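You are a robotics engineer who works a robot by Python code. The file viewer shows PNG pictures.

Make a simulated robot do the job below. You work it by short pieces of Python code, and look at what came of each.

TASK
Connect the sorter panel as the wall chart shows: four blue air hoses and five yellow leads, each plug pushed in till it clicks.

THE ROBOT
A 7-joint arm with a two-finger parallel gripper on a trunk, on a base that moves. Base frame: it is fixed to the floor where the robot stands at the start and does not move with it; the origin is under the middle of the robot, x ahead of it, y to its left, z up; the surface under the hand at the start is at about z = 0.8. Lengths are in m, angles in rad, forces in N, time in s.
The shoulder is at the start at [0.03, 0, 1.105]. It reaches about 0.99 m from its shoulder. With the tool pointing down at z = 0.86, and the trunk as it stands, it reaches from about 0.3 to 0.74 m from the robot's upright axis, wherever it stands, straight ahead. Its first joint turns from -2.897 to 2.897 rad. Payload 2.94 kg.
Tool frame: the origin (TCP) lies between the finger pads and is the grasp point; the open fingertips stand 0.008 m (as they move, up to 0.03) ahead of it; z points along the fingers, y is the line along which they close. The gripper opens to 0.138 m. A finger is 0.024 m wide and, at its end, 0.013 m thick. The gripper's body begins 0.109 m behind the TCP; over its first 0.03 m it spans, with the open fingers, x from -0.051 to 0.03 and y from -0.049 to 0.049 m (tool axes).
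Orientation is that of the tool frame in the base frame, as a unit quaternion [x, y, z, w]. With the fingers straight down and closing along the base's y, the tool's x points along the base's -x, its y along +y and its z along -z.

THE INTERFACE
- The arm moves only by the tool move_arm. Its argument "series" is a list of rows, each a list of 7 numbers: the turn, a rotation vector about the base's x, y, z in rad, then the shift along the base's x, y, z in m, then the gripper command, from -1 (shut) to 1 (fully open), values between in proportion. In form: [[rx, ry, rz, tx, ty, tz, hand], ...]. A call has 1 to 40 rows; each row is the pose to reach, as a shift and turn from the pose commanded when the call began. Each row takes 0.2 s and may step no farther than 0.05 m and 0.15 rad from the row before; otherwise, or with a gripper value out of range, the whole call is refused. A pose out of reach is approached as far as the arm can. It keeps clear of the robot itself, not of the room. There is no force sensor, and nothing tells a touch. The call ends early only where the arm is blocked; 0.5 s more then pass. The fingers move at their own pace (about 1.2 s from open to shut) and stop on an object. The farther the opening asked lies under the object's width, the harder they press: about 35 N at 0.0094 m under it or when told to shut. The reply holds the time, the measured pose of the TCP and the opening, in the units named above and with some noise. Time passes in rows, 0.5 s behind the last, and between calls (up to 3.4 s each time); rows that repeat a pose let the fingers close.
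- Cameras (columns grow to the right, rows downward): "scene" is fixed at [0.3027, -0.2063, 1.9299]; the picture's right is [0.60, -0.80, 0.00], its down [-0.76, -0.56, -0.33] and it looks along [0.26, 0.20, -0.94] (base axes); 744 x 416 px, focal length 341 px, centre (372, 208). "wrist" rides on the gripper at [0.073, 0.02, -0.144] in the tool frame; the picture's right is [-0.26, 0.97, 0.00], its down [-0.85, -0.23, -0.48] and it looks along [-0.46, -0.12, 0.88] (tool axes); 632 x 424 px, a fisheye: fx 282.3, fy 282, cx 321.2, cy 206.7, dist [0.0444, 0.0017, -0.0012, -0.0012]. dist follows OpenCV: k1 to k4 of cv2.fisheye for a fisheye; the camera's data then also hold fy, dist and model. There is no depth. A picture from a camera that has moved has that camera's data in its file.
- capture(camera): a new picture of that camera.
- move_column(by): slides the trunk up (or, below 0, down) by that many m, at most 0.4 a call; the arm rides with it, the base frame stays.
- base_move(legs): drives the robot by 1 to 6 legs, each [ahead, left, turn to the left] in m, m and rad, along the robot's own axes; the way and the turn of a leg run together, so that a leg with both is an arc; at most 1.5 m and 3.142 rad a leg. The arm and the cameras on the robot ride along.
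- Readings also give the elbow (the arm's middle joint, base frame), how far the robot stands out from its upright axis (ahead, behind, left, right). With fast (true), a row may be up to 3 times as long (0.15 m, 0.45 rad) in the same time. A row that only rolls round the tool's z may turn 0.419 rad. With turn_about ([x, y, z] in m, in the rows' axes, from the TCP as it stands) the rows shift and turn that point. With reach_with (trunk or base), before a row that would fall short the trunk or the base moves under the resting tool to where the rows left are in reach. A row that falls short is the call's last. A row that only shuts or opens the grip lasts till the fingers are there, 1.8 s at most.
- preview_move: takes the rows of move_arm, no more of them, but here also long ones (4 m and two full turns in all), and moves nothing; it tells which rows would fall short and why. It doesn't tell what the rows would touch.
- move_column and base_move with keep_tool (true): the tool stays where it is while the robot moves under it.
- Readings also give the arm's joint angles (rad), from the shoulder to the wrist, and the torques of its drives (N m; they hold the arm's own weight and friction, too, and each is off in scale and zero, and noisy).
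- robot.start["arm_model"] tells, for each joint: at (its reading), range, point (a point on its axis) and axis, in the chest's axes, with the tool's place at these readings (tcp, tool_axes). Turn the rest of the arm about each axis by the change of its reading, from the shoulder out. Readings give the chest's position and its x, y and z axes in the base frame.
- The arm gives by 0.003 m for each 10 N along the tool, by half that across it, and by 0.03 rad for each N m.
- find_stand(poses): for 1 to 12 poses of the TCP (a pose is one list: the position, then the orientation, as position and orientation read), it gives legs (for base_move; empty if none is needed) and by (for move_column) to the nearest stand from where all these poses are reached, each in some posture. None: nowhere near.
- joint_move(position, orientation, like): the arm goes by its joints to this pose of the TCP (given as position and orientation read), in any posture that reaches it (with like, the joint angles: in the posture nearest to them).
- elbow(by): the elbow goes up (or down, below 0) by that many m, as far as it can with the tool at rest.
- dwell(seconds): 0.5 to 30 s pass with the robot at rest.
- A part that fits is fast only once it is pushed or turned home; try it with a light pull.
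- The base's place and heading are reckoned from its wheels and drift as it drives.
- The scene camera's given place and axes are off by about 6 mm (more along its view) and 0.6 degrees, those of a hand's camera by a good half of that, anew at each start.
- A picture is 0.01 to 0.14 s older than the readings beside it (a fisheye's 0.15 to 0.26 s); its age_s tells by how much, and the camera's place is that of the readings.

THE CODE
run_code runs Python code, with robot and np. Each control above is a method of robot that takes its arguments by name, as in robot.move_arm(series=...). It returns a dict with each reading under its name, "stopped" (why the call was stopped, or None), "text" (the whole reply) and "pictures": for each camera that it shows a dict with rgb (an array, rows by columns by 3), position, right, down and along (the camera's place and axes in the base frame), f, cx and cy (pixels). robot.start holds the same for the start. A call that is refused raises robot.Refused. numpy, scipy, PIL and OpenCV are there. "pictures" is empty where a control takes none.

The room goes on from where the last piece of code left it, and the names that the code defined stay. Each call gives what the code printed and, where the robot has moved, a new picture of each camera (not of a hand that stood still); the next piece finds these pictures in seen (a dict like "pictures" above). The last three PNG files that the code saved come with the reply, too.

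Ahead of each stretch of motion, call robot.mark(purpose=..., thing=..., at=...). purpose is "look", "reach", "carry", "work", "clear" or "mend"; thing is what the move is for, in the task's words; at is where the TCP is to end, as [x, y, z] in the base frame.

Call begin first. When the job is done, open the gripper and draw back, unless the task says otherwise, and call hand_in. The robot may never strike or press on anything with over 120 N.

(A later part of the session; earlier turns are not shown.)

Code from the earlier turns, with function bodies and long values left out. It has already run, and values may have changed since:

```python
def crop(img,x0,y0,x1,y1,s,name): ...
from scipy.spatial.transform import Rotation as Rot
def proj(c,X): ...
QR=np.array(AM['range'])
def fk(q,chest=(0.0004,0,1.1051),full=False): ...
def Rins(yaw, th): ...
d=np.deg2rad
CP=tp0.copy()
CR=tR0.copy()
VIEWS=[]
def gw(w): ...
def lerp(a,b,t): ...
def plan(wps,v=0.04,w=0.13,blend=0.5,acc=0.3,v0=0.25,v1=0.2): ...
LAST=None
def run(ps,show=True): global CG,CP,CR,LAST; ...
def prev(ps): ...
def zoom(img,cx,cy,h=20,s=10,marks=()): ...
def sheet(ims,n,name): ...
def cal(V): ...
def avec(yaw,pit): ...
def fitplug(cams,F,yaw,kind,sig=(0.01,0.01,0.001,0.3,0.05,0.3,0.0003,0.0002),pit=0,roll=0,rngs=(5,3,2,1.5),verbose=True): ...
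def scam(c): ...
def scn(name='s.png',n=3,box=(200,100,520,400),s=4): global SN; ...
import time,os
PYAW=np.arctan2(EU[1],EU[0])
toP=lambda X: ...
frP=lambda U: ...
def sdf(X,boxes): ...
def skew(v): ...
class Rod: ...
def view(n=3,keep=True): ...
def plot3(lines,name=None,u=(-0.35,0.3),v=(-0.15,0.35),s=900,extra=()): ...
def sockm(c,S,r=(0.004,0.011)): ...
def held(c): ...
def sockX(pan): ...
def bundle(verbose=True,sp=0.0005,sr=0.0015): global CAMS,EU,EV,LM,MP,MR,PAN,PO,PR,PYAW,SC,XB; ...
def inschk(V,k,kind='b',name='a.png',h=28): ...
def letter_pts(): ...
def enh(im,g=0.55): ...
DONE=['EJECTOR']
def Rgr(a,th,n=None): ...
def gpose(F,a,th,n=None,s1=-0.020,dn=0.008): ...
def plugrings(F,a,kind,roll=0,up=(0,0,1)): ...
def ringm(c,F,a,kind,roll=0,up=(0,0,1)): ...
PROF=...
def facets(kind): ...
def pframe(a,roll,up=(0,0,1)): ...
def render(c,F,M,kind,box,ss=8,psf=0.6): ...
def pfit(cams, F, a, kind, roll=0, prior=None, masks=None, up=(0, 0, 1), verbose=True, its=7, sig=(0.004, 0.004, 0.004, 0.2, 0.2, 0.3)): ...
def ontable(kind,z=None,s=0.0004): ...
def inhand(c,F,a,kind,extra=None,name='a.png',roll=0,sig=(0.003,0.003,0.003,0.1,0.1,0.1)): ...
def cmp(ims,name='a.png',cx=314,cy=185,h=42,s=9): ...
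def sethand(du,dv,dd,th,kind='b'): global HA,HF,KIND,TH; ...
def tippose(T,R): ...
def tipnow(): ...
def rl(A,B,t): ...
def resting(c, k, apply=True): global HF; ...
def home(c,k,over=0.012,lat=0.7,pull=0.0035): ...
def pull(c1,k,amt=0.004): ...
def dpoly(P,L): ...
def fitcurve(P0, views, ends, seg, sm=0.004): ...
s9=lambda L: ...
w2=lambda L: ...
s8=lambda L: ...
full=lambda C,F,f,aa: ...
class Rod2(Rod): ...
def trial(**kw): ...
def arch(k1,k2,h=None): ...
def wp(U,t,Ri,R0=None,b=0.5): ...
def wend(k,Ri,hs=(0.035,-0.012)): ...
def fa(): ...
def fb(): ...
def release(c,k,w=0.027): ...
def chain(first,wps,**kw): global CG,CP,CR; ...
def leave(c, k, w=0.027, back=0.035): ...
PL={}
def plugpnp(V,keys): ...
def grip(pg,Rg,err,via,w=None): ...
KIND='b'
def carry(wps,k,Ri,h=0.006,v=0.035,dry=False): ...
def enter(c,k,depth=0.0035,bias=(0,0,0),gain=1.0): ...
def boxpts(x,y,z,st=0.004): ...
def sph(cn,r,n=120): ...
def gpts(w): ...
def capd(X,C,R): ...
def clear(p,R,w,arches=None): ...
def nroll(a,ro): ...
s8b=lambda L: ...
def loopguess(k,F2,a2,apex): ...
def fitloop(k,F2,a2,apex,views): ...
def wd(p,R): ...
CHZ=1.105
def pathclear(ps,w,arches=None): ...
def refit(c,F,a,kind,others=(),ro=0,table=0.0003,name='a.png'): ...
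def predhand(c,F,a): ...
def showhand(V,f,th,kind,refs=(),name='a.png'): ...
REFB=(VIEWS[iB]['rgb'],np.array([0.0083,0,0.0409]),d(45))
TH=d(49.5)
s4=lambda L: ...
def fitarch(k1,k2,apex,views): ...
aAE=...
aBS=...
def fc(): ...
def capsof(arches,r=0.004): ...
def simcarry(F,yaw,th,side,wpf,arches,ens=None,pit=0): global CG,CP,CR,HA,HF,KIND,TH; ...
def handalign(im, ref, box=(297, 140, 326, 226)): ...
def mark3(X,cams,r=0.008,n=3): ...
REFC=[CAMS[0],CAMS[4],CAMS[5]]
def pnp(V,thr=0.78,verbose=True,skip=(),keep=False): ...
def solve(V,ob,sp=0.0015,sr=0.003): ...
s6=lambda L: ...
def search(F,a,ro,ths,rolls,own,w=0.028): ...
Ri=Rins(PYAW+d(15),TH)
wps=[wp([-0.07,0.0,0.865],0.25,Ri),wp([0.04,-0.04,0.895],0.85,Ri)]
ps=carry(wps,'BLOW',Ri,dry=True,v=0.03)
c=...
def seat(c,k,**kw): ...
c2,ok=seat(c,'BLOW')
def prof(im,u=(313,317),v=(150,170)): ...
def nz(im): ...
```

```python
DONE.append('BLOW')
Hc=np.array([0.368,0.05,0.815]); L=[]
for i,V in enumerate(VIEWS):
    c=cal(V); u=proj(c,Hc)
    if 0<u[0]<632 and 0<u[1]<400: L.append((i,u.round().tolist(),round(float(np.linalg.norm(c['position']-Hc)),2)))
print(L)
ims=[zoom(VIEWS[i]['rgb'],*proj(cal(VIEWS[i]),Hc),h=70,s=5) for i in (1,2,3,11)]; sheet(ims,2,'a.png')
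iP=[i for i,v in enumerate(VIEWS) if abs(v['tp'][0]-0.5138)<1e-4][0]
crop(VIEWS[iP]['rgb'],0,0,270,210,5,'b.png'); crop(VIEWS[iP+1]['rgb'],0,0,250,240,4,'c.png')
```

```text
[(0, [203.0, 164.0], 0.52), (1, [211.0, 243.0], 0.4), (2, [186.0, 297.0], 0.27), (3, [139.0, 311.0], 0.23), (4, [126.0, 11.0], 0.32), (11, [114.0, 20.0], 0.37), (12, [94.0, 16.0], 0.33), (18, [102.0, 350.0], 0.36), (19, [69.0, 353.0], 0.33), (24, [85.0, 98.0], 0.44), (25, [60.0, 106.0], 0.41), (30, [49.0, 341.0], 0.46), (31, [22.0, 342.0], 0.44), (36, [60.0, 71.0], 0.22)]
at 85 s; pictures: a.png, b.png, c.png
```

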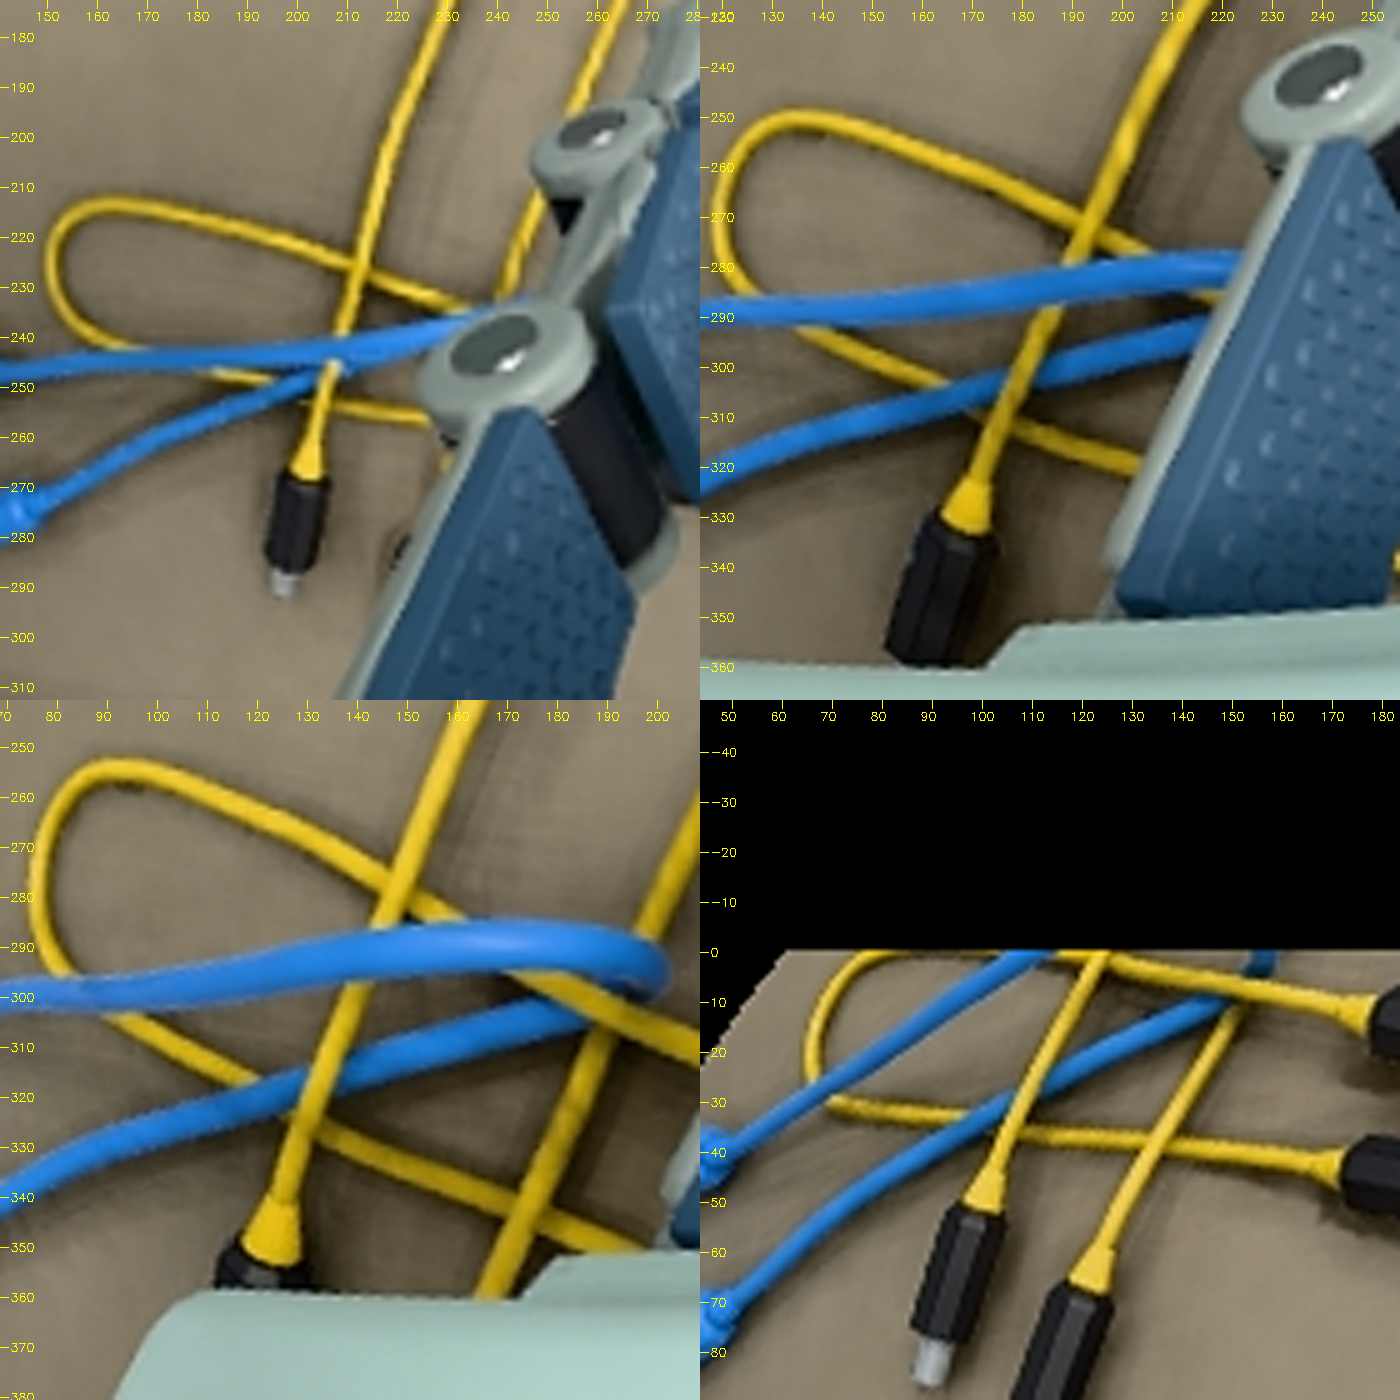

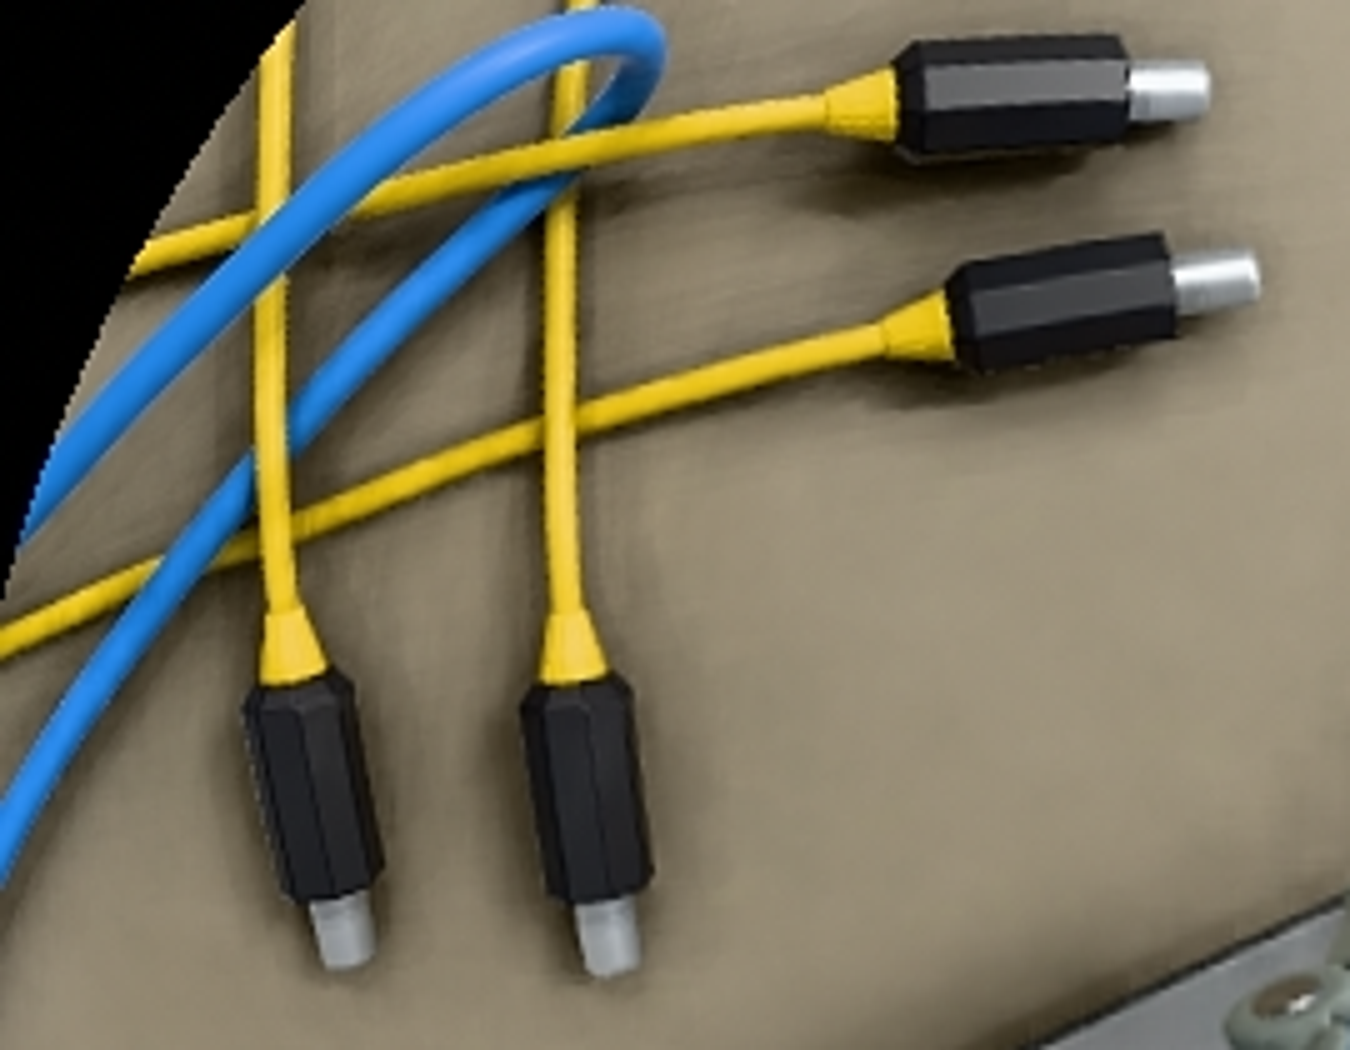

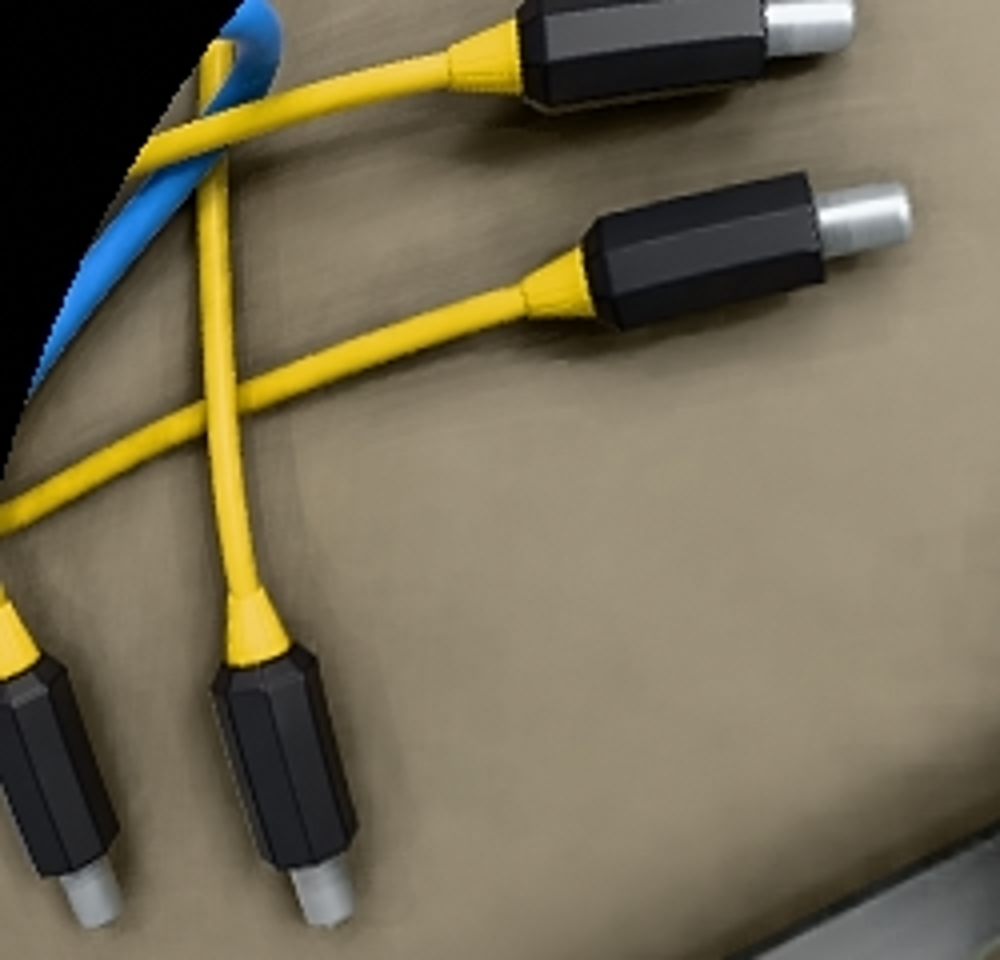

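```python
cP=pnp(VIEWS[iP]); cQ=pnp(VIEWS[iP+1]); c11=pnp(VIEWS[11])
def getplug(nm,cams,F,yaw,pit,kind):
    x=fitplug(cams,F,d(yaw),kind,pit=d(pit),sig=(0.01,0.01,0.002,0.3,0.2,0.3,0.0002,0.0002),rngs=(6,4,3,2),verbose=False)
    print(nm,end=' '); f_,a_,r_=pfit(cams,x[:3],avec(x[3],x[4]),kind,prior=ontable(kind,s=0.0003)); PL[nm]=(f_,a_,kind); ROLL[nm]=r_
    return [zoom(q['rgb'],*proj(q,f_-0.015*a_),h=32,s=5,marks=ringm(q,f_,a_,kind,r_)) for q in (cams[0],cams[-1])]
ROLL={}; ims=[]
ims+=getplug('b4u',[CAMS[0],CAMS[1],CAMS[2],cal(VIEWS[3])],[0.342,-0.118,0.808],-95,-10,'b')
ims+=getplug('b4l',[CAMS[0],CAMS[1],CAMS[2],cal(VIEWS[3])],[0.396,-0.12,0.808],-80,-5,'b')
ims+=getplug('Y1n',[CAMS[0],CAMS[2],CAMS[4],cP],[0.399,0.161,0.808],65,-8,'y')
ims+=getplug('Y1f',[CAMS[0],CAMS[4],c11,cP],[0.428,0.152,0.808],68,0,'y')
ims+=getplug('Y2L',[CAMS[0],CAMS[4],c11,cP],[0.452,0.034,0.808],-30,-5,'y')
ims+=getplug('Y2R',[CAMS[0],CAMS[1],CAMS[4],cP],[0.425,0.0,0.808],-30,-15,'y')
sheet(ims,4,'a.png')
```

```text
pnp ["'A", "'B", "'1", "'SHUT", "'BLOW"] [-1.3  0.4 -0.1  0.3  0.4  1. ] rms 0.43 sd [0.17 0.3  0.21]
pnp ["'A", "'B", "'C", "'SHUT"] [ 0.9 -1.5 -0.2 -0.4  2.1  2.5] rms 0.51 sd [0.5  0.31 0.55]
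pnp ['D', 'BARRIER', "'D", "'BLOW"] [ 1.4 -0.1  2.5 -0.1 -0.7  5.6] rms 0.35 sd [0.29 0.3  0.76]
b4u F [ 0.3441 -0.1188  0.8081] tip [ 0.3421 -0.1306  0.807 ] yaw -99.4 pit -5.4 roll -2.3 sd [0.16 0.41 0.25] [0.6 0.4 1.5] res 7.2
b4l F [ 0.398  -0.1178  0.8079] tip [ 0.3997 -0.1297  0.8079] yaw -82.2 pit -0.2 roll 2.1 sd [0.15 0.4  0.24] [0.5 0.4 1.4] res 7.4
Y1n numpy/_core/fromnumeric.py:3860: RuntimeWarning: Mean of empty slice.
  return _methods._mean(a, axis=axis, dtype=dtype,
numpy/_core/_methods.py:144: RuntimeWarning: invalid value encountered in scalar divide
  ret = ret.dtype.type(ret / rcount)
F [0.399  0.1605 0.806 ] tip [0.4043 0.1716 0.8041] yaw 64.7 pit -8.8 roll -4.6 sd [0.04 0.04 0.1 ] [0.3 0.1 0.4] res 6.7
Y1f F [0.4278 0.1528 0.8068] tip [0.4325 0.1644 0.8063] yaw 68.2 pit -1.9 roll -7.8 sd [0.04 0.03 0.11] [0.3 0.1 0.4] res 5.8
Y2L F [0.4507 0.0371 0.8078] tip [0.4612 0.0303 0.8074] yaw -33.0 pit -1.9 roll -1.3 sd [0.05 0.06 0.13] [0.3 0.1 0.7] res 5.1
Y2R F [0.4238 0.0044 0.8074] tip [ 0.4341 -0.0026  0.8063] yaw -34.1 pit -5.1 roll 4.4 sd [0.07 0.11 0.16] [0.4 0.2 0.8] res 5.5
at 85 s; pictures: a.png
```

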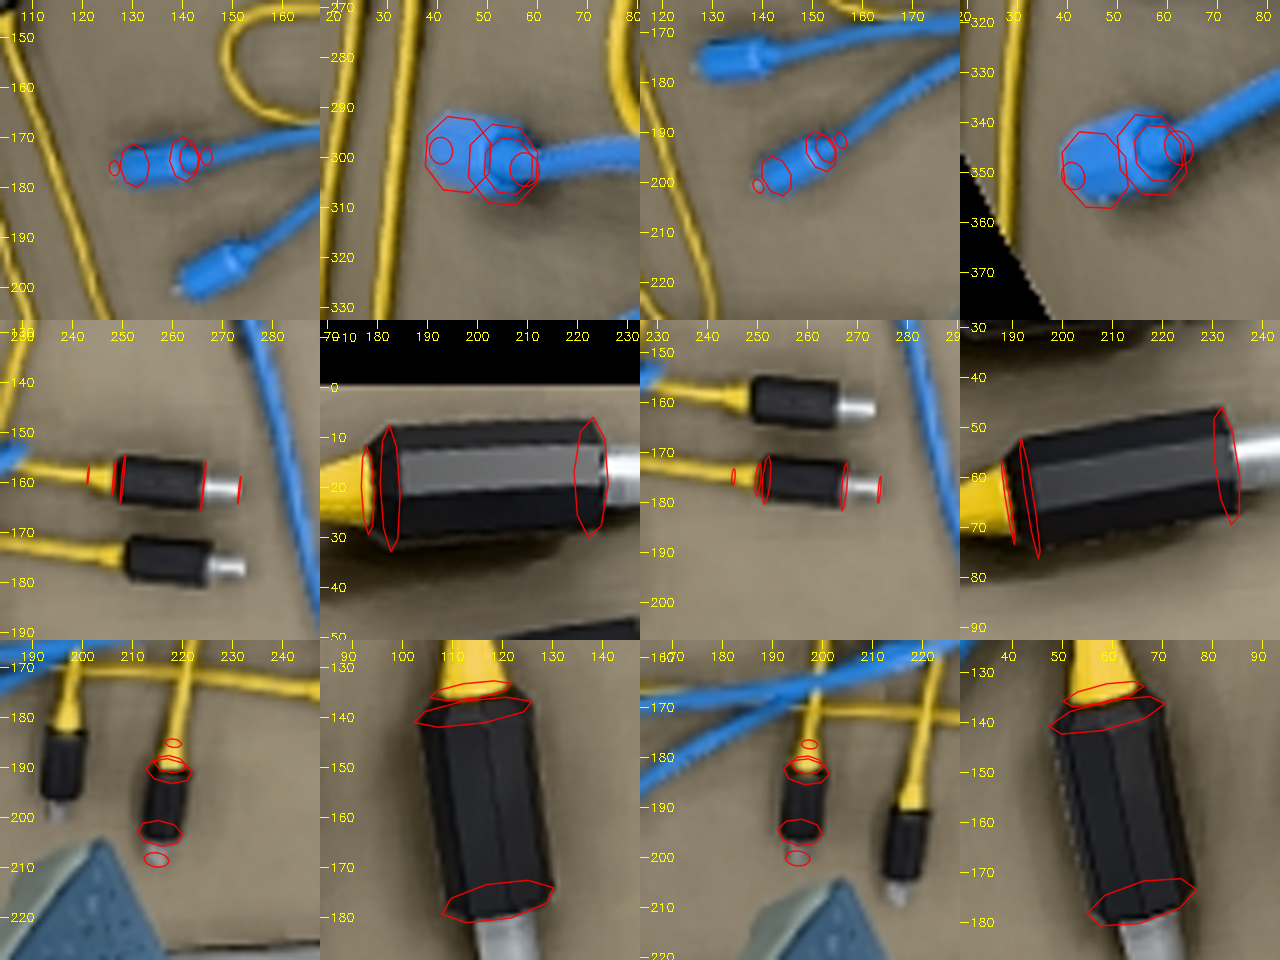

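```python
aCB=fitarch('C','BLOW',frP([0.03,0.04,1.03]),[(c2,[(508,60),(535,110),(560,180),(575,260),(580,340),(580,410),(326,230),(338,275),(362,328)]),(SC,s6([(358,520),(360,440),(355,370),(352,345),(380,338),(430,365),(500,405),(570,440),(598,480),(603,505)]))])
AR=[aAE,aBS,aCB]
Fu,au,_=PL['b4u']
def wq(X,yaw,pit,b=0.5):
    # pose with the plug's tip at X, its axis at this yaw and pitch (gripper in the plug's vertical plane)
    a=avec(yaw,pit); R=Rgr(a,TH,avec(yaw,pit+np.pi/2)); return (tippose(X,R),R,-1,b)
def unth(): return [wq([0.345,-0.115,0.845],d(-97),d(-12)),wq([0.335,0.17,0.86],d(-100),d(-25))]
def ffar():
    Ri=Rins(PYAW+d(0),TH); return unth()+[wq(frP([-0.2,0.17,0.885]),d(-160),d(-55)),wq(frP([-0.03,0.22,0.90]),d(-188),d(-80))]+wend('OPEN',Ri)
def fnear():
    Ri=Rins(PYAW+d(20),TH); return unth()+[wq(frP([-0.2,0.03,0.885]),d(-150),d(-55)),wq(frP([-0.08,0.0,0.89]),d(-168),d(-80))]+wend('D',Ri)
sheet([plot3(simcarry(Fu,d(-99.4),d(48),-1,ffar,AR),extra=AR,v=(-0.2,0.35)),plot3(simcarry(Fu,d(-99.4),d(48),-1,fnear,AR),extra=AR,v=(-0.2,0.35))],2,'a.png')
```

```text
cost 38.3 len 0.427506069155803
  free [-0.035  0.177  0.811] [-0.88  0.17 -0.45]
  free [0.008 0.168 0.838] [-0.93  0.2  -0.32]
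  free [-0.036  0.174  0.811] [-0.88  0.13 -0.45]
  free [-0.058 -0.008  0.808] [-0.39 -0.64 -0.66]
  free [-0.059 -0.015  0.808] [-0.38 -0.69 -0.61]
  free [-0.058 -0.012  0.808] [-0.39 -0.66 -0.64]
at 85 s; pictures: a.png
```

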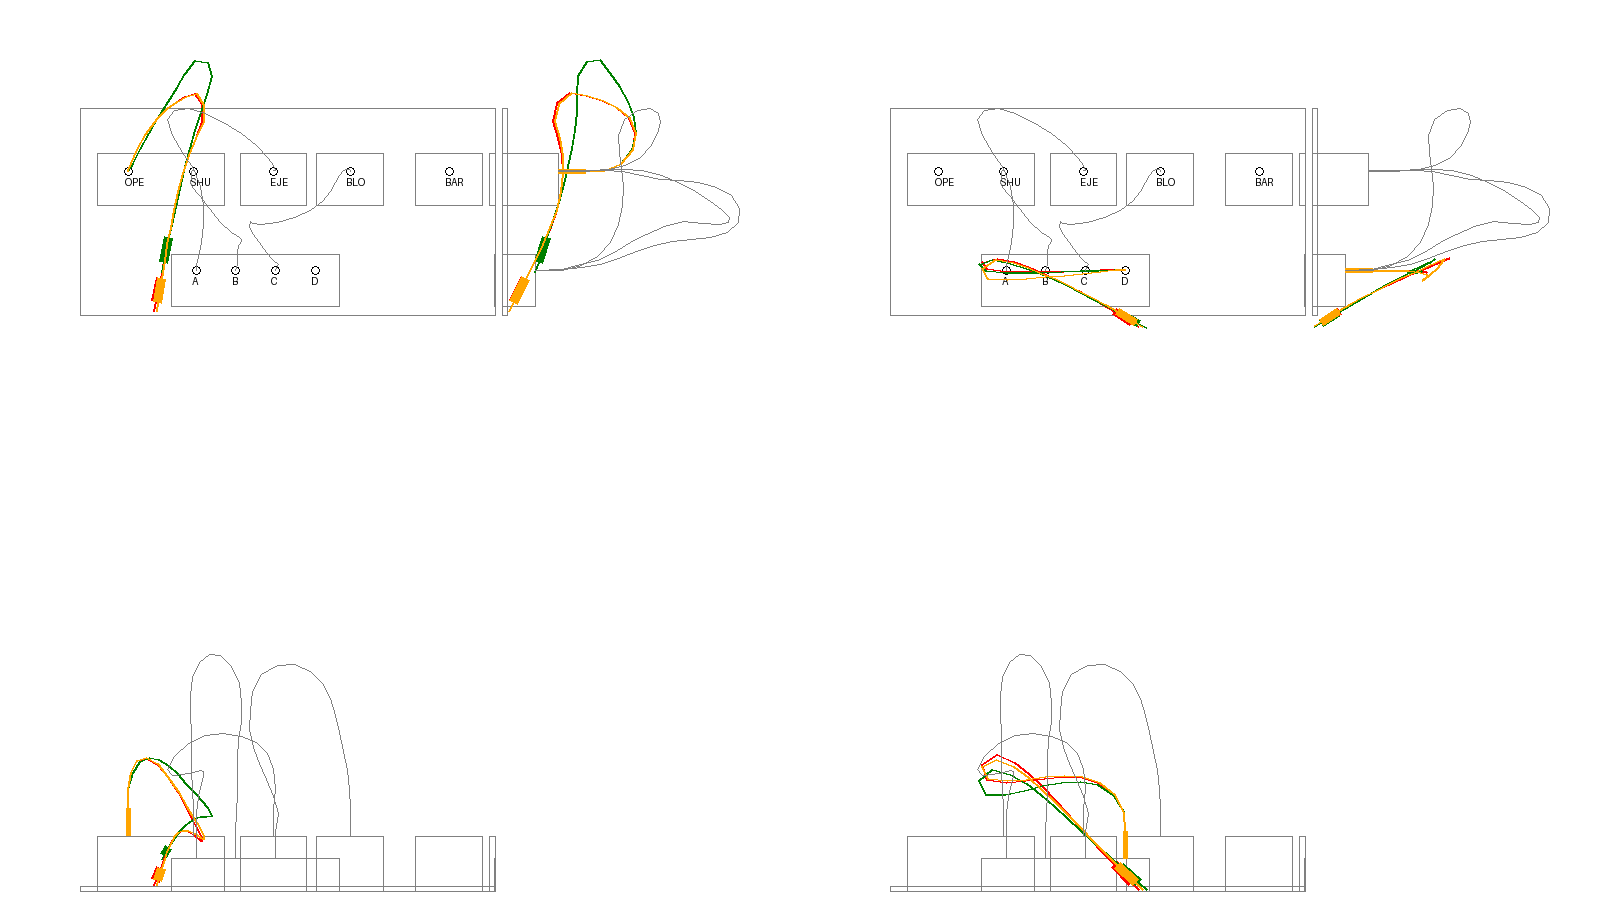

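```python
def iksim(ps,q,kn=0.05,show=3):
    q=np.array(q,float); chest=(0.0004,0,CHZ); out=[]; mid=np.array([0,0.6,0,1.5,0,0.8,0]); cur=fk(q,chest)+(0,)
    for tgt in ps:
        for t in np.linspace(0,1,5)[1:]:
            p,R,_=lerp(cur,(tgt[0]-BASE,tgt[1],0),t)
            for it in range(3):
                pp,RR,P_,A_=fk(q,chest,True); J=np.vstack([np.cross(A_,pp-P_).T,0.2*A_.T]); e=np.r_[p-pp,0.2*Rot.from_matrix(R@RR.T).as_rotvec()]
                m=np.minimum(q-QR[:,0],QR[:,1]-q); W=np.diag(np.clip(m/0.4,0.02,1)); Ji=W@J.T@np.linalg.inv(J@W@J.T+1e-5*np.eye(6))
                q=np.clip(q+Ji@e+(np.eye(7)-Ji@J)@(kn*0.1*(mid-q)*[0,0,1,0,0.3,0,0.1]),QR[:,0],QR[:,1])
        cur=(tgt[0]-BASE,tgt[1],0); out.append(np.r_[q,np.linalg.norm(fk(q,chest)[0]-cur[0])*1e3])
    out=np.array(out)
    if show: print(out[::show].round(2)); print(out[-1].round(2))
    return out
BASE=np.zeros(3)
TH2=d(45); pg,Rg=gpose(Fu,au,TH2,s1=-0.0205,dn=0.007); pre=pg+[0,0,0.05]; go=gw(0.028); print(pg,clear(pg,Rg,0.028))
p0=CP+[0,0,(c2['tp']-CP)[2]]; pb=p0-0.07*CR[:,2]
wps=[(pb+[0,-0.005,0],CR,go),(np.array([0.48,-0.02,0.95]),rl(CR,Rg,0.45),go),(pre+[0.01,0.01,0.04],rl(CR,Rg,0.93),go),(pre,Rg,go)]
ps=chain([(p0,CR,go)],wps); pathclear(ps[1:],0.028); print(prev(ps)); iksim(ps,LAST['joint angles']);
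```

```text
[ 0.349  -0.0891  0.8328] [  3.5  86.3 217.4 206.9]
min clear [finger-box, body-box, plugs, cables] [ 27.6 136.3  12.5  12.9] at [ 0 17  0  0] of 18 max reach 0.454
every row is in reach
[[-0.18  0.61 -0.01  1.91 -2.3   0.08  2.39  0.  ]
 [-0.51  0.44 -0.44  2.05 -2.32 -0.18  2.32  0.  ]
 [-0.73  0.41 -0.77  2.08 -2.63 -0.45  2.29  0.  ]
 [-0.94  0.48 -1.03  2.1  -2.76 -0.64  2.11  0.  ]
 [-1.12  0.65 -1.23  2.16 -2.77 -0.75  1.84  0.  ]
 [-1.24  0.87 -1.3   2.25 -2.75 -0.75  1.59  0.  ]
 [-1.24  1.03 -1.22  2.29 -2.68 -0.68  1.47  0.  ]]
[-1.24  1.03 -1.22  2.29 -2.68 -0.68  1.47  0.  ]
at 85 s; pictures: scene, wrist
```

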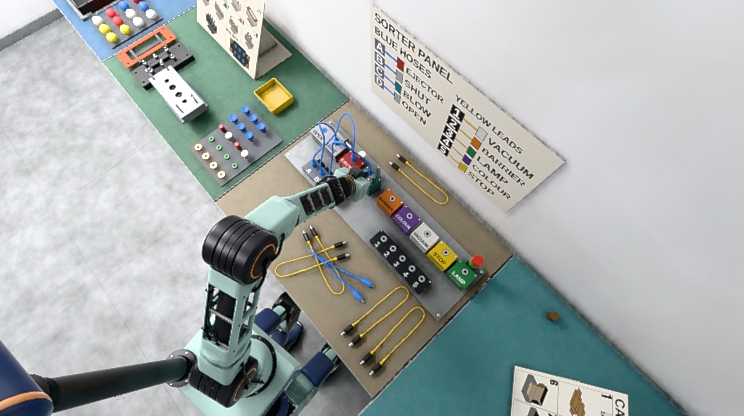

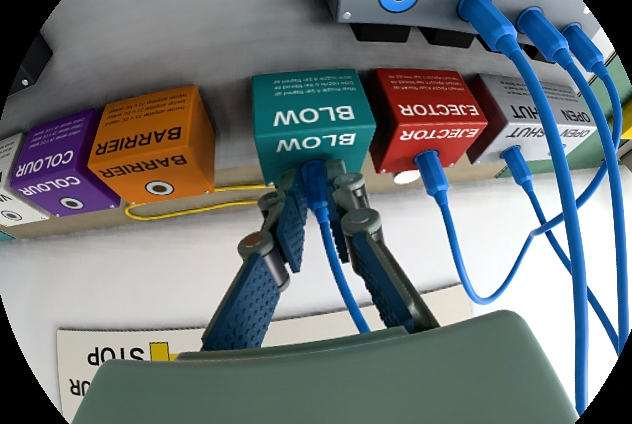

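```python
def Rhp(head,pitch):
    # fingers point toward this heading, this far below level (over 90: back toward the robot); camera underneath
    return Rins(head,np.pi/2-pitch)
for h1,pt1,h2 in ((22,58,50),(30,60,55),(38,62,60)):
    wps=[(p0-0.045*CR[:,2],rl(CR,Rhp(d(h1),d(pt1)),0.3),go),(np.array([0.575,0.07,0.965]),Rhp(d(h1),d(pt1)),go),(np.array([0.45,-0.02,0.96]),Rhp(d(h2),d(95)),go),(pre+[0.01,0.01,0.035],rl(Rhp(d(h2),d(95)),Rg,0.9),go),(pre,Rg,go)]
    ps=chain([(p0,CR,go)],wps); pathclear(ps[1:],0.028); print(prev(ps)); iksim(ps,LAST['joint angles'],show=2);
```

```text
min clear [finger-box, body-box, plugs, cables] [ 27.2 136.3  12.3  13. ] at [ 0 17  0  0] of 18 max reach 0.458
every row is in reach
[[-0.18  0.61 -0.01  1.91 -2.31  0.06  2.38  0.  ]
 [-0.14  0.47 -0.02  1.99 -2.33 -0.09  2.25  0.  ]
 [-0.17  0.35 -0.16  2.04 -2.49 -0.36  2.18  0.  ]
 [-0.29  0.33 -0.34  2.01 -2.7  -0.6   2.19  0.  ]
 [-0.47  0.36 -0.57  1.98 -2.81 -0.78  2.12  0.  ]
 [-0.74  0.46 -0.88  1.99 -2.83 -0.9   1.96  0.  ]
 [-0.97  0.61 -1.12  2.05 -2.81 -0.92  1.78  0.  ]
 [-1.14  0.78 -1.25  2.15 -2.79 -0.86  1.63  0.  ]
 [-1.24  0.94 -1.27  2.26 -2.75 -0.75  1.52  0.  ]
 [-1.24  1.03 -1.22  2.29 -2.69 -0.68  1.48  0.  ]]
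[-1.24  1.03 -1.22  2.29 -2.69 -0.68  1.48  0.  ]
min clear [finger-box, body-box, plugs, cables] [ 28.  136.3  12.2  13. ] at [ 0 16  0  0] of 17 max reach 0.459
every row is in reach
[[-0.17  0.61  0.    1.9  -2.32  0.05  2.37  0.  ]
 [-0.1   0.48  0.01  1.97 -2.36 -0.12  2.22  0.  ]
 [-0.07  0.38 -0.07  2.   -2.49 -0.39  2.09  0.  ]
 [-0.2   0.34 -0.25  1.98 -2.71 -0.63  2.09  0.  ]
 [-0.44  0.37 -0.54  1.96 -2.82 -0.81  2.03  0.  ]
 [-0.78  0.48 -0.92  2.   -2.83 -0.9   1.86  0.  ]
 [-1.03  0.65 -1.18  2.08 -2.81 -0.9   1.69  0.  ]
 [-1.2   0.85 -1.28  2.2  -2.78 -0.81  1.56  0.  ]
 [-1.24  0.99 -1.23  2.28 -2.72 -0.7   1.5   0.  ]]
[-1.24  1.02 -1.22  2.29 -2.69 -0.68  1.48  0.  ]
min clear [finger-box, body-box, plugs, cables] [ 22.5 136.    7.    9.3] at [0 0 0 0] of 18 max reach 0.463
every row is in reach
[[-0.16  0.62  0.    1.9  -2.32  0.06  2.37  0.  ]
 [-0.1   0.52  0.02  1.94 -2.36 -0.1   2.22  0.  ]
 [-0.02  0.43  0.01  1.96 -2.43 -0.34  2.03  0.  ]
 [-0.08  0.38 -0.12  1.95 -2.61 -0.58  1.99  0.  ]
 [-0.25  0.36 -0.32  1.94 -2.78 -0.75  1.98  0.  ]
 [-0.6   0.41 -0.72  1.97 -2.84 -0.87  1.87  0.  ]
 [-0.93  0.55 -1.07  2.04 -2.82 -0.9   1.71  0.  ]
 [-1.13  0.75 -1.25  2.15 -2.79 -0.85  1.59  0.  ]
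 [-1.24  0.94 -1.27  2.26 -2.75 -0.74  1.51  0.  ]
 [-1.24  1.03 -1.22  2.29 -2.69 -0.68  1.48  0.  ]]
[-1.24  1.03 -1.22  2.29 -2.69 -0.68  1.48  0.  ]
at 85 s; pictures: scene, wrist
```

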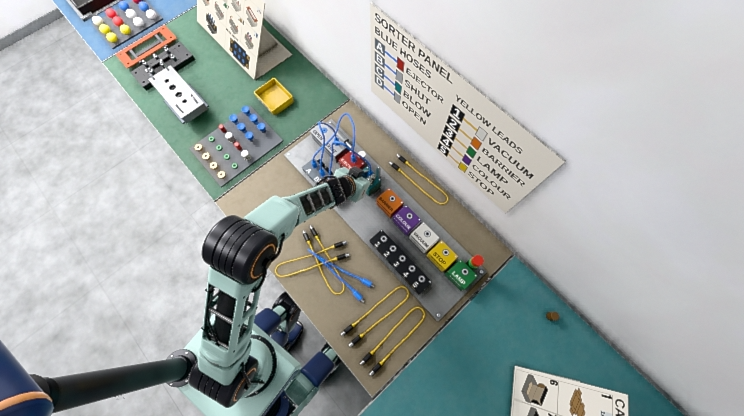

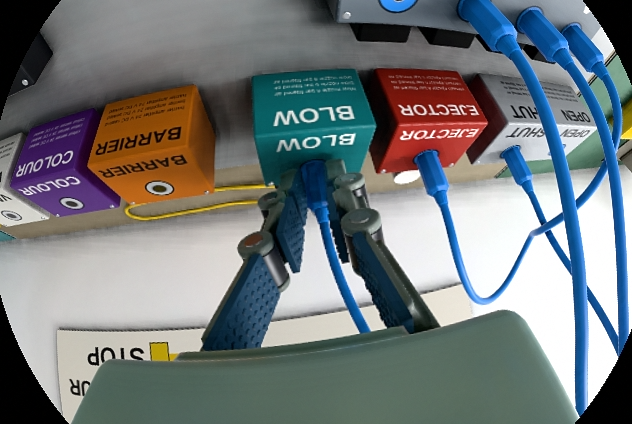

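```python
RX=lambda t:Rot.from_rotvec([d(t),0,0]).as_matrix()
for t1,t2 in ((-10,-15),(-15,-22),(-20,-28)):
    wps=[(p0-0.06*CR[:,2],CR,go),(np.array([0.53,0.0,0.965]),RX(t1)@rl(CR,Rg,0.1),go),(np.array([0.43,-0.075,0.95]),RX(t2)@rl(CR,Rg,0.5),go),(pre+[0.01,0.0,0.035],rl(CR,Rg,0.95),go),(pre,Rg,go)]
    ps=chain([(p0,CR,go)],wps); pathclear(ps[1:],0.028); print(prev(ps)); iksim(ps,LAST['joint angles'],show=2);
```

```text
min clear [finger-box, body-box, plugs, cables] [ 28.2 136.3  13.8  14.6] at [ 0 18  0  0] of 19 max reach 0.454
every row is in reach
[[-0.19  0.61 -0.01  1.91 -2.3   0.08  2.39  0.  ]
 [-0.32  0.47 -0.18  2.03 -2.22  0.01  2.31  0.  ]
 [-0.69  0.38 -0.64  2.17 -2.31 -0.12  2.28  0.  ]
 [-1.    0.41 -1.05  2.22 -2.54 -0.28  2.32  0.  ]
 [-1.14  0.5  -1.23  2.23 -2.65 -0.42  2.23  0.  ]
 [-1.19  0.61 -1.32  2.23 -2.69 -0.54  2.09  0.  ]
 [-1.22  0.72 -1.35  2.24 -2.71 -0.62  1.92  0.  ]
 [-1.23  0.81 -1.35  2.25 -2.72 -0.69  1.73  0.  ]
 [-1.24  0.91 -1.32  2.26 -2.72 -0.73  1.55  0.  ]
 [-1.25  1.01 -1.25  2.28 -2.68 -0.7   1.47  0.  ]]
[-1.25  1.04 -1.23  2.29 -2.66 -0.69  1.45  0.  ]
min clear [finger-box, body-box, plugs, cables] [ 28.2 136.3  13.8  14.7] at [ 0 18  0  0] of 19 max reach 0.454
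every row is in reach
[[-0.19  0.61 -0.01  1.91 -2.3   0.08  2.39  0.  ]
 [-0.36  0.48 -0.22  2.03 -2.21  0.    2.31  0.  ]
 [-0.84  0.43 -0.79  2.16 -2.32 -0.13  2.32  0.  ]
 [-1.13  0.5  -1.15  2.22 -2.5  -0.28  2.33  0.  ]
 [-1.24  0.62 -1.3   2.22 -2.6  -0.43  2.26  0.  ]
 [-1.27  0.73 -1.36  2.23 -2.65 -0.54  2.13  0.  ]
 [-1.28  0.82 -1.38  2.24 -2.69 -0.62  1.96  0.  ]
 [-1.27  0.88 -1.37  2.25 -2.7  -0.68  1.75  0.  ]
 [-1.26  0.93 -1.33  2.26 -2.71 -0.73  1.55  0.  ]
 [-1.25  1.02 -1.25  2.28 -2.67 -0.7   1.46  0.  ]]
[-1.25  1.05 -1.24  2.29 -2.65 -0.69  1.44  0.  ]
min clear [finger-box, body-box, plugs, cables] [ 28.5 136.3  14.   14.9] at [ 0 18  0  0] of 19 max reach 0.453
every row is in reach
[[-0.19  0.61 -0.01  1.91 -2.3   0.08  2.39  0.  ]
 [-0.4   0.48 -0.26  2.03 -2.2  -0.01  2.31  0.  ]
 [-0.96  0.49 -0.91  2.15 -2.33 -0.15  2.36  0.  ]
 [-1.21  0.6  -1.22  2.21 -2.47 -0.29  2.36  0.  ]
 [-1.3   0.72 -1.34  2.22 -2.57 -0.43  2.29  0.  ]
 [-1.32  0.84 -1.39  2.22 -2.63 -0.54  2.17  0.  ]
 [-1.32  0.91 -1.4   2.24 -2.67 -0.62  1.99  0.  ]
 [-1.3   0.93 -1.38  2.25 -2.69 -0.68  1.77  0.  ]
 [-1.27  0.95 -1.34  2.27 -2.7  -0.73  1.55  0.  ]
 [-1.25  1.03 -1.26  2.28 -2.67 -0.7   1.45  0.  ]]
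[-1.25  1.05 -1.24  2.29 -2.64 -0.7   1.44  0.  ]
at 85 s; pictures: scene, wrist
```

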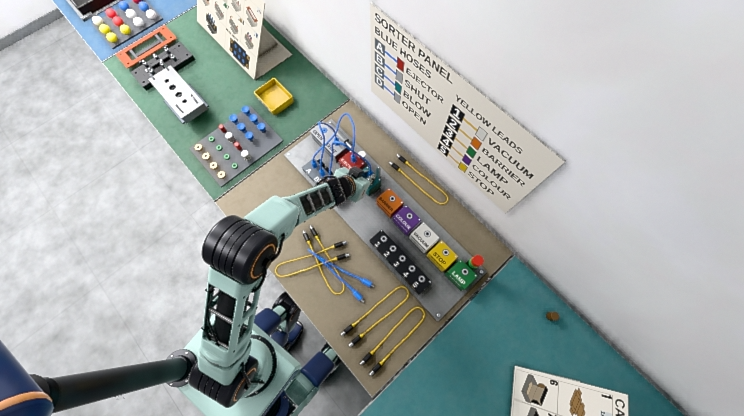

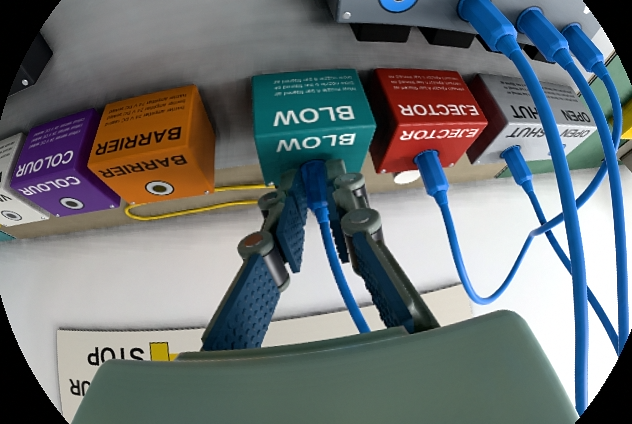

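```python
def ik(p,R,seed,n=60): 
    q=np.array(seed,float); chest=(0.0004,0,CHZ)
    for it in range(n):
        pp,RR,P_,A_=fk(q,chest,True); J=np.vstack([np.cross(A_,pp-P_).T,0.2*A_.T]); e=np.r_[p-BASE-pp,0.2*Rot.from_matrix(R@RR.T).as_rotvec()]
        Ji=J.T@np.linalg.inv(J@J.T+1e-4*np.eye(6)); dq=Ji@e+(np.eye(7)-Ji@J)@(0.2*(np.array(seed)-q)*[0,0,1,0,0,0,0]); q=np.clip(q+dq*min(1,0.3/max(abs(dq).max(),1e-9)),QR[:,0],QR[:,1])
    return q,np.linalg.norm(e)
pa=p0-0.12*CR[:,2]+[0,-0.015,0]; ps=chain([(p0,CR,go)],[(p0-0.05*CR[:,2],CR,go),(pa,CR,go)]); qa=iksim(ps,LAST['joint angles'],show=0)[-1,:7]; print(pa,qa.round(2))
pre=pg+[0,0,0.06]
for q3 in (0,-0.4):
    qb,e=ik(pre,Rg,[-0.3,0.5,q3,2.1,0.9,0.9,-1.2]); print(qb.round(2),e)
    pj=[fk(qa+(qb-qa)*t)+(0,) for t in np.linspace(0,1,15)]; print(np.array([p for p,_,_ in pj]).round(3).tolist()); pathclear(pj,0.028)
```

```text
[0.5891 0.0751 0.9873] [-0.55  0.32 -0.44  2.12 -2.19 -0.09  2.31]
[-0.23  0.46 -0.    2.29 -0.84  0.91 -0.47] 1.1547365542011337e-07
[[0.589, 0.075, 0.987], [0.593, 0.065, 0.984], [0.594, 0.053, 0.979], [0.592, 0.039, 0.973], [0.587, 0.023, 0.967], [0.579, 0.007, 0.959], [0.566, -0.01, 0.95], [0.55, -0.026, 0.941], [0.53, -0.042, 0.932], [0.507, -0.056, 0.922], [0.48, -0.068, 0.914], [0.451, -0.078, 0.906], [0.418, -0.085, 0.9], [0.384, -0.089, 0.895], [0.349, -0.089, 0.893]]
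min clear [finger-box, body-box, plugs, cables] [ 44.4 146.4  79.8  60.1] at [10 14  2  0] of 15 max reach 0.407
[-0.59  0.49 -0.4   2.29 -0.66  0.79 -0.64] 2.954572482490076e-07
[[0.589, 0.075, 0.987], [0.592, 0.065, 0.984], [0.593, 0.053, 0.979], [0.591, 0.038, 0.974], [0.585, 0.022, 0.967], [0.576, 0.006, 0.96], [0.564, -0.011, 0.952], [0.547, -0.028, 0.943], [0.527, -0.044, 0.934], [0.504, -0.058, 0.925], [0.478, -0.07, 0.917], [0.448, -0.08, 0.909], [0.417, -0.086, 0.903], [0.384, -0.09, 0.897], [0.349, -0.089, 0.893]]
min clear [finger-box, body-box, plugs, cables] [ 48.6 146.4  80.9  60.1] at [10 14  2  0] of 15 max reach 0.407
at 85 s; pictures: none, as the robot has not moved
```

```python
def jmove(p,R,like):
    global CP,CR,LAST
    r=robot.joint_move(position=[float(x) for x in p],orientation=[float(x) for x in Rot.from_matrix(R).as_quat()],like=[float(x) for x in like]); LAST=r; CP=np.array(p,float); CR=R.copy()
    print('t',r['t'],'stopped',r['stopped'],'err mm',np.round((r['position']-CP)*1e3,1),'rot',np.round(Rot.from_matrix(Rot.from_quat(r['orientation']).as_matrix()@R.T).as_rotvec()*1e3,1),'q',r['joint angles'])
    if r['stopped']: print(r['text']); raise RuntimeError
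qb,e=ik(pre,Rg,[-0.3,0.5,0,2.1,-0.8,0.9,-0.5])
leave(c2,'BLOW',w=0.028); run(plan([(p0-0.05*CR[:,2],CR,go),(pa,CR,go)],v1=0.4))
robot.mark(purpose='reach',thing='top plug of the fourth blue air hose',at=pg.tolist())
jmove(pre,Rg,qb); V=view(); c=cal(V); print(c['tp']-CP)
F,a,ro=refit(c,Fu,au,'b'); scn(box=(250,200,430,380),s=6)
```

```text
rows 6 t 87.2 stopped None pos [0.5882, 0.075, 0.9875] err mm [-0.9 -0.1  0.2] rot mrad [-4.2 -1.5  3. ] w 0.028
   q [-0.525, 0.316, -0.415, 2.124, -2.26, -0.084, 2.375] tau [0.17, -12.14, -2.66, -6.0, 0.03, 0.89, 0.17]
t 90.9 stopped None err mm [ 0.  -0.8  0.1] rot [1.6 1.4 4.8] q [-0.225, 0.457, 0.005, 2.29, -0.85, 0.906, -0.468]
[ 0.0007 -0.0001 -0.0001]
shift by edges [-2.2 -1.8 -0.1]
F [ 0.3419 -0.1199  0.8081] tip [ 0.34   -0.1317  0.8063] yaw -99.2 pit -8.5 roll -1.1 sd [0.08 0.16 0.28] [0.7 0.2 1. ] res 4.4
at 91 s; pictures: scene, wrist, a.png, s.png
```

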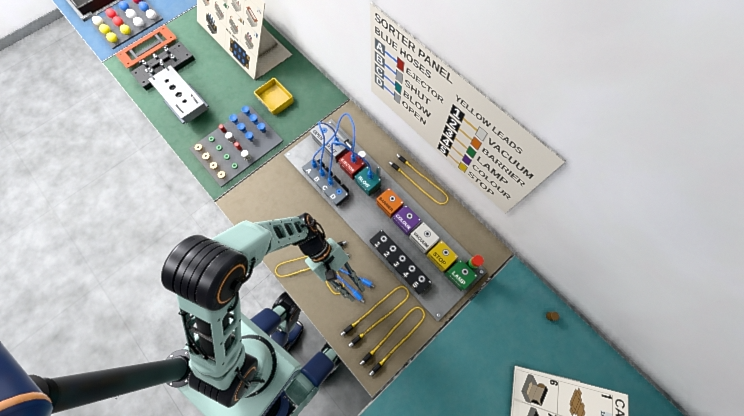

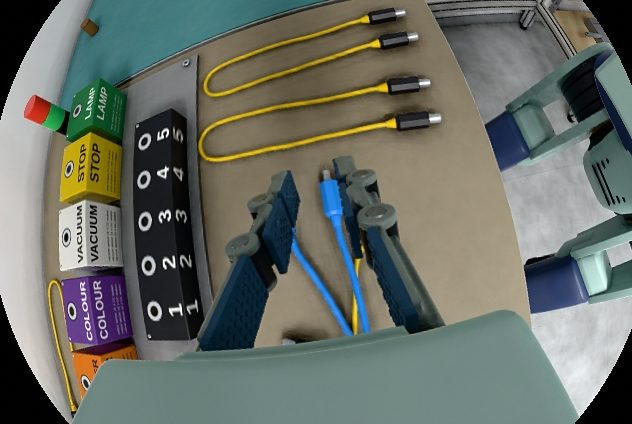

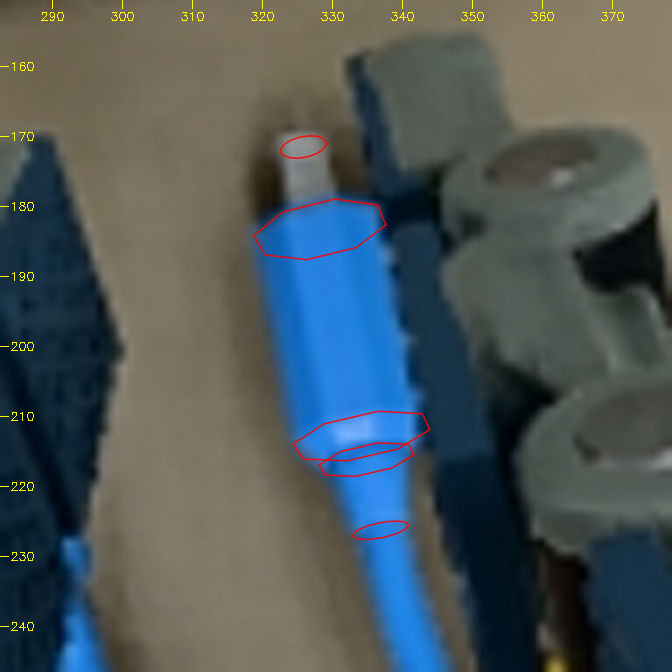

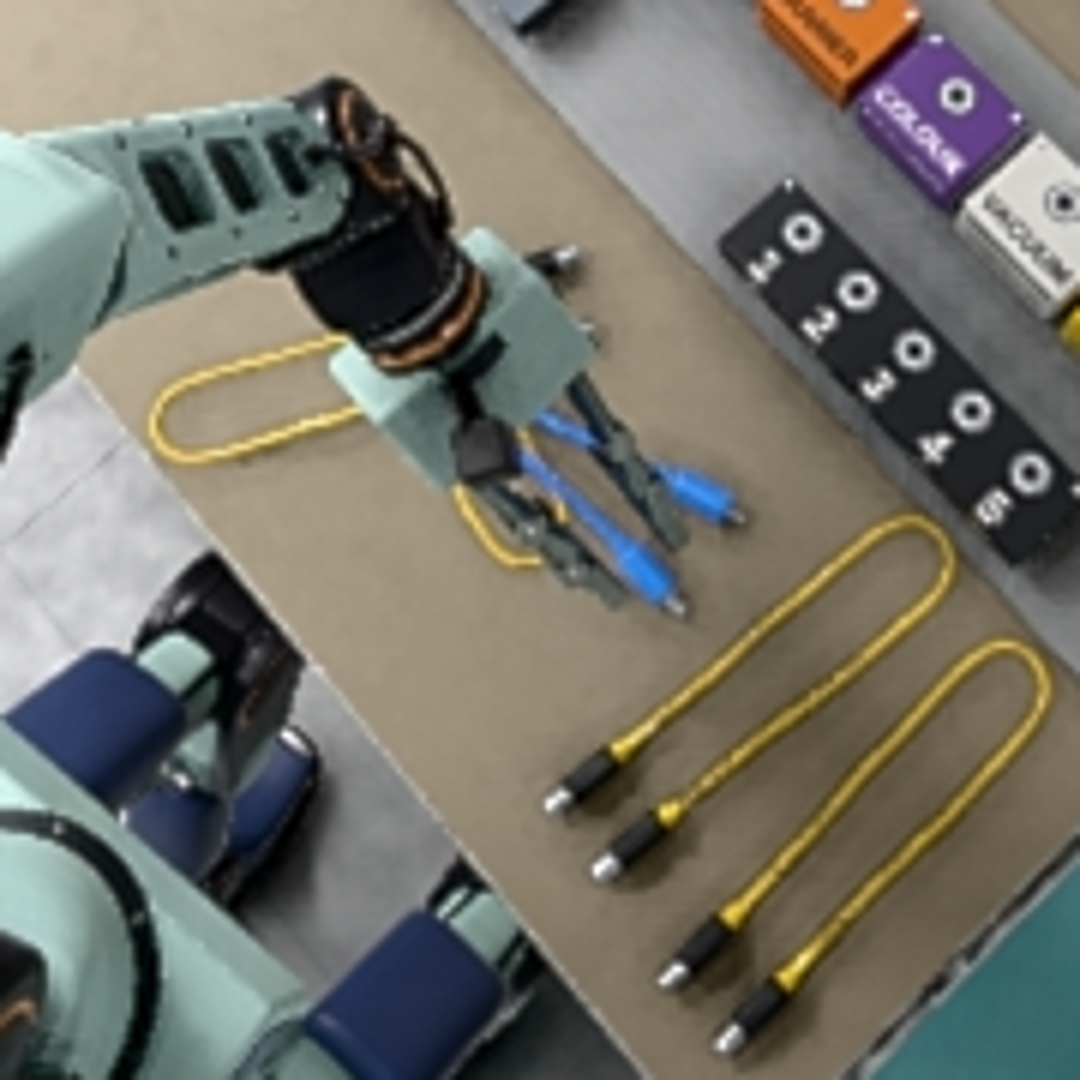

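```python
c=pnp(V,keep=True); cH=c
F3,a3,ro3=pfit([c,CAMS[0],CAMS[1],CAMS[2]],F,a,'b',prior=ontable('b',s=0.0003))
Fs,as_,_=pfit([c],F3,a3,'b',prior=ontable('b',s=0.0003))
pg,Rg=gpose(Fs,a3,d(45),s1=-0.0205,dn=0.007); err=c['tp']-CP; print(err,clear(pg,Rg,0.028))
V=grip(pg,Rg,0.6*err,[0,0,0.025]); c=pnp(V)
f,th=predhand(c,Fs,a3); showhand(V,f,th,'b',[REFB])
```

```text
pnp ['1', '2', '3', '4', '5', 'COLOUR', 'VACUUM', 'STOP', "'1", "'COLOUR"] [  1.1  -0.7   0.2  -0.4 -13.5  -6.2] rms 0.31 sd [0.22 0.29 0.48]
F [ 0.3441 -0.1211  0.8073] tip [ 0.3422 -0.1328  0.8058] yaw -99.4 pit -7.2 roll 0.8 sd [0.09 0.14 0.2 ] [0.6 0.2 0.9] res 5.5
F [ 0.3439 -0.1206  0.8081] tip [ 0.342  -0.1323  0.8062] yaw -99.5 pit -8.8 roll -0.4 sd [0.08 0.16 0.28] [0.7 0.2 1. ] res 4.4
[ 0.0018 -0.0008  0.0001] [  4.2  91.  225.9 210.3]
rows 8 t 93.0 stopped None pos [0.3468, -0.0909, 0.8338] err mm [-0.9  0.3  0.1] rot mrad [-0.2  1.   1. ] w 0.0156
   q [-0.234, 0.611, -0.028, 2.286, -0.935, 0.764, -0.34] tau [0.71, -12.53, -1.87, -1.05, -0.18, 1.2, 0.14]
pnp ['1', '2', '3', '4', '5', 'COLOUR', 'STOP', "'1", "'2", "'3", "'4", "'5", "'COLOUR", "'VACUUM", "'STOP"] [-1.2  1.5 -0.1 -1.3 -0.9  0.7] rms 0.22 sd [0.16 0.18 0.29]
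F in tool [ 0.0075 -0.0006  0.0378] theta 44.9 ay 0.001
du,dv [-0.7 -1.6] dd -2.9
at 93 s; pictures: scene, wrist, a.png
```

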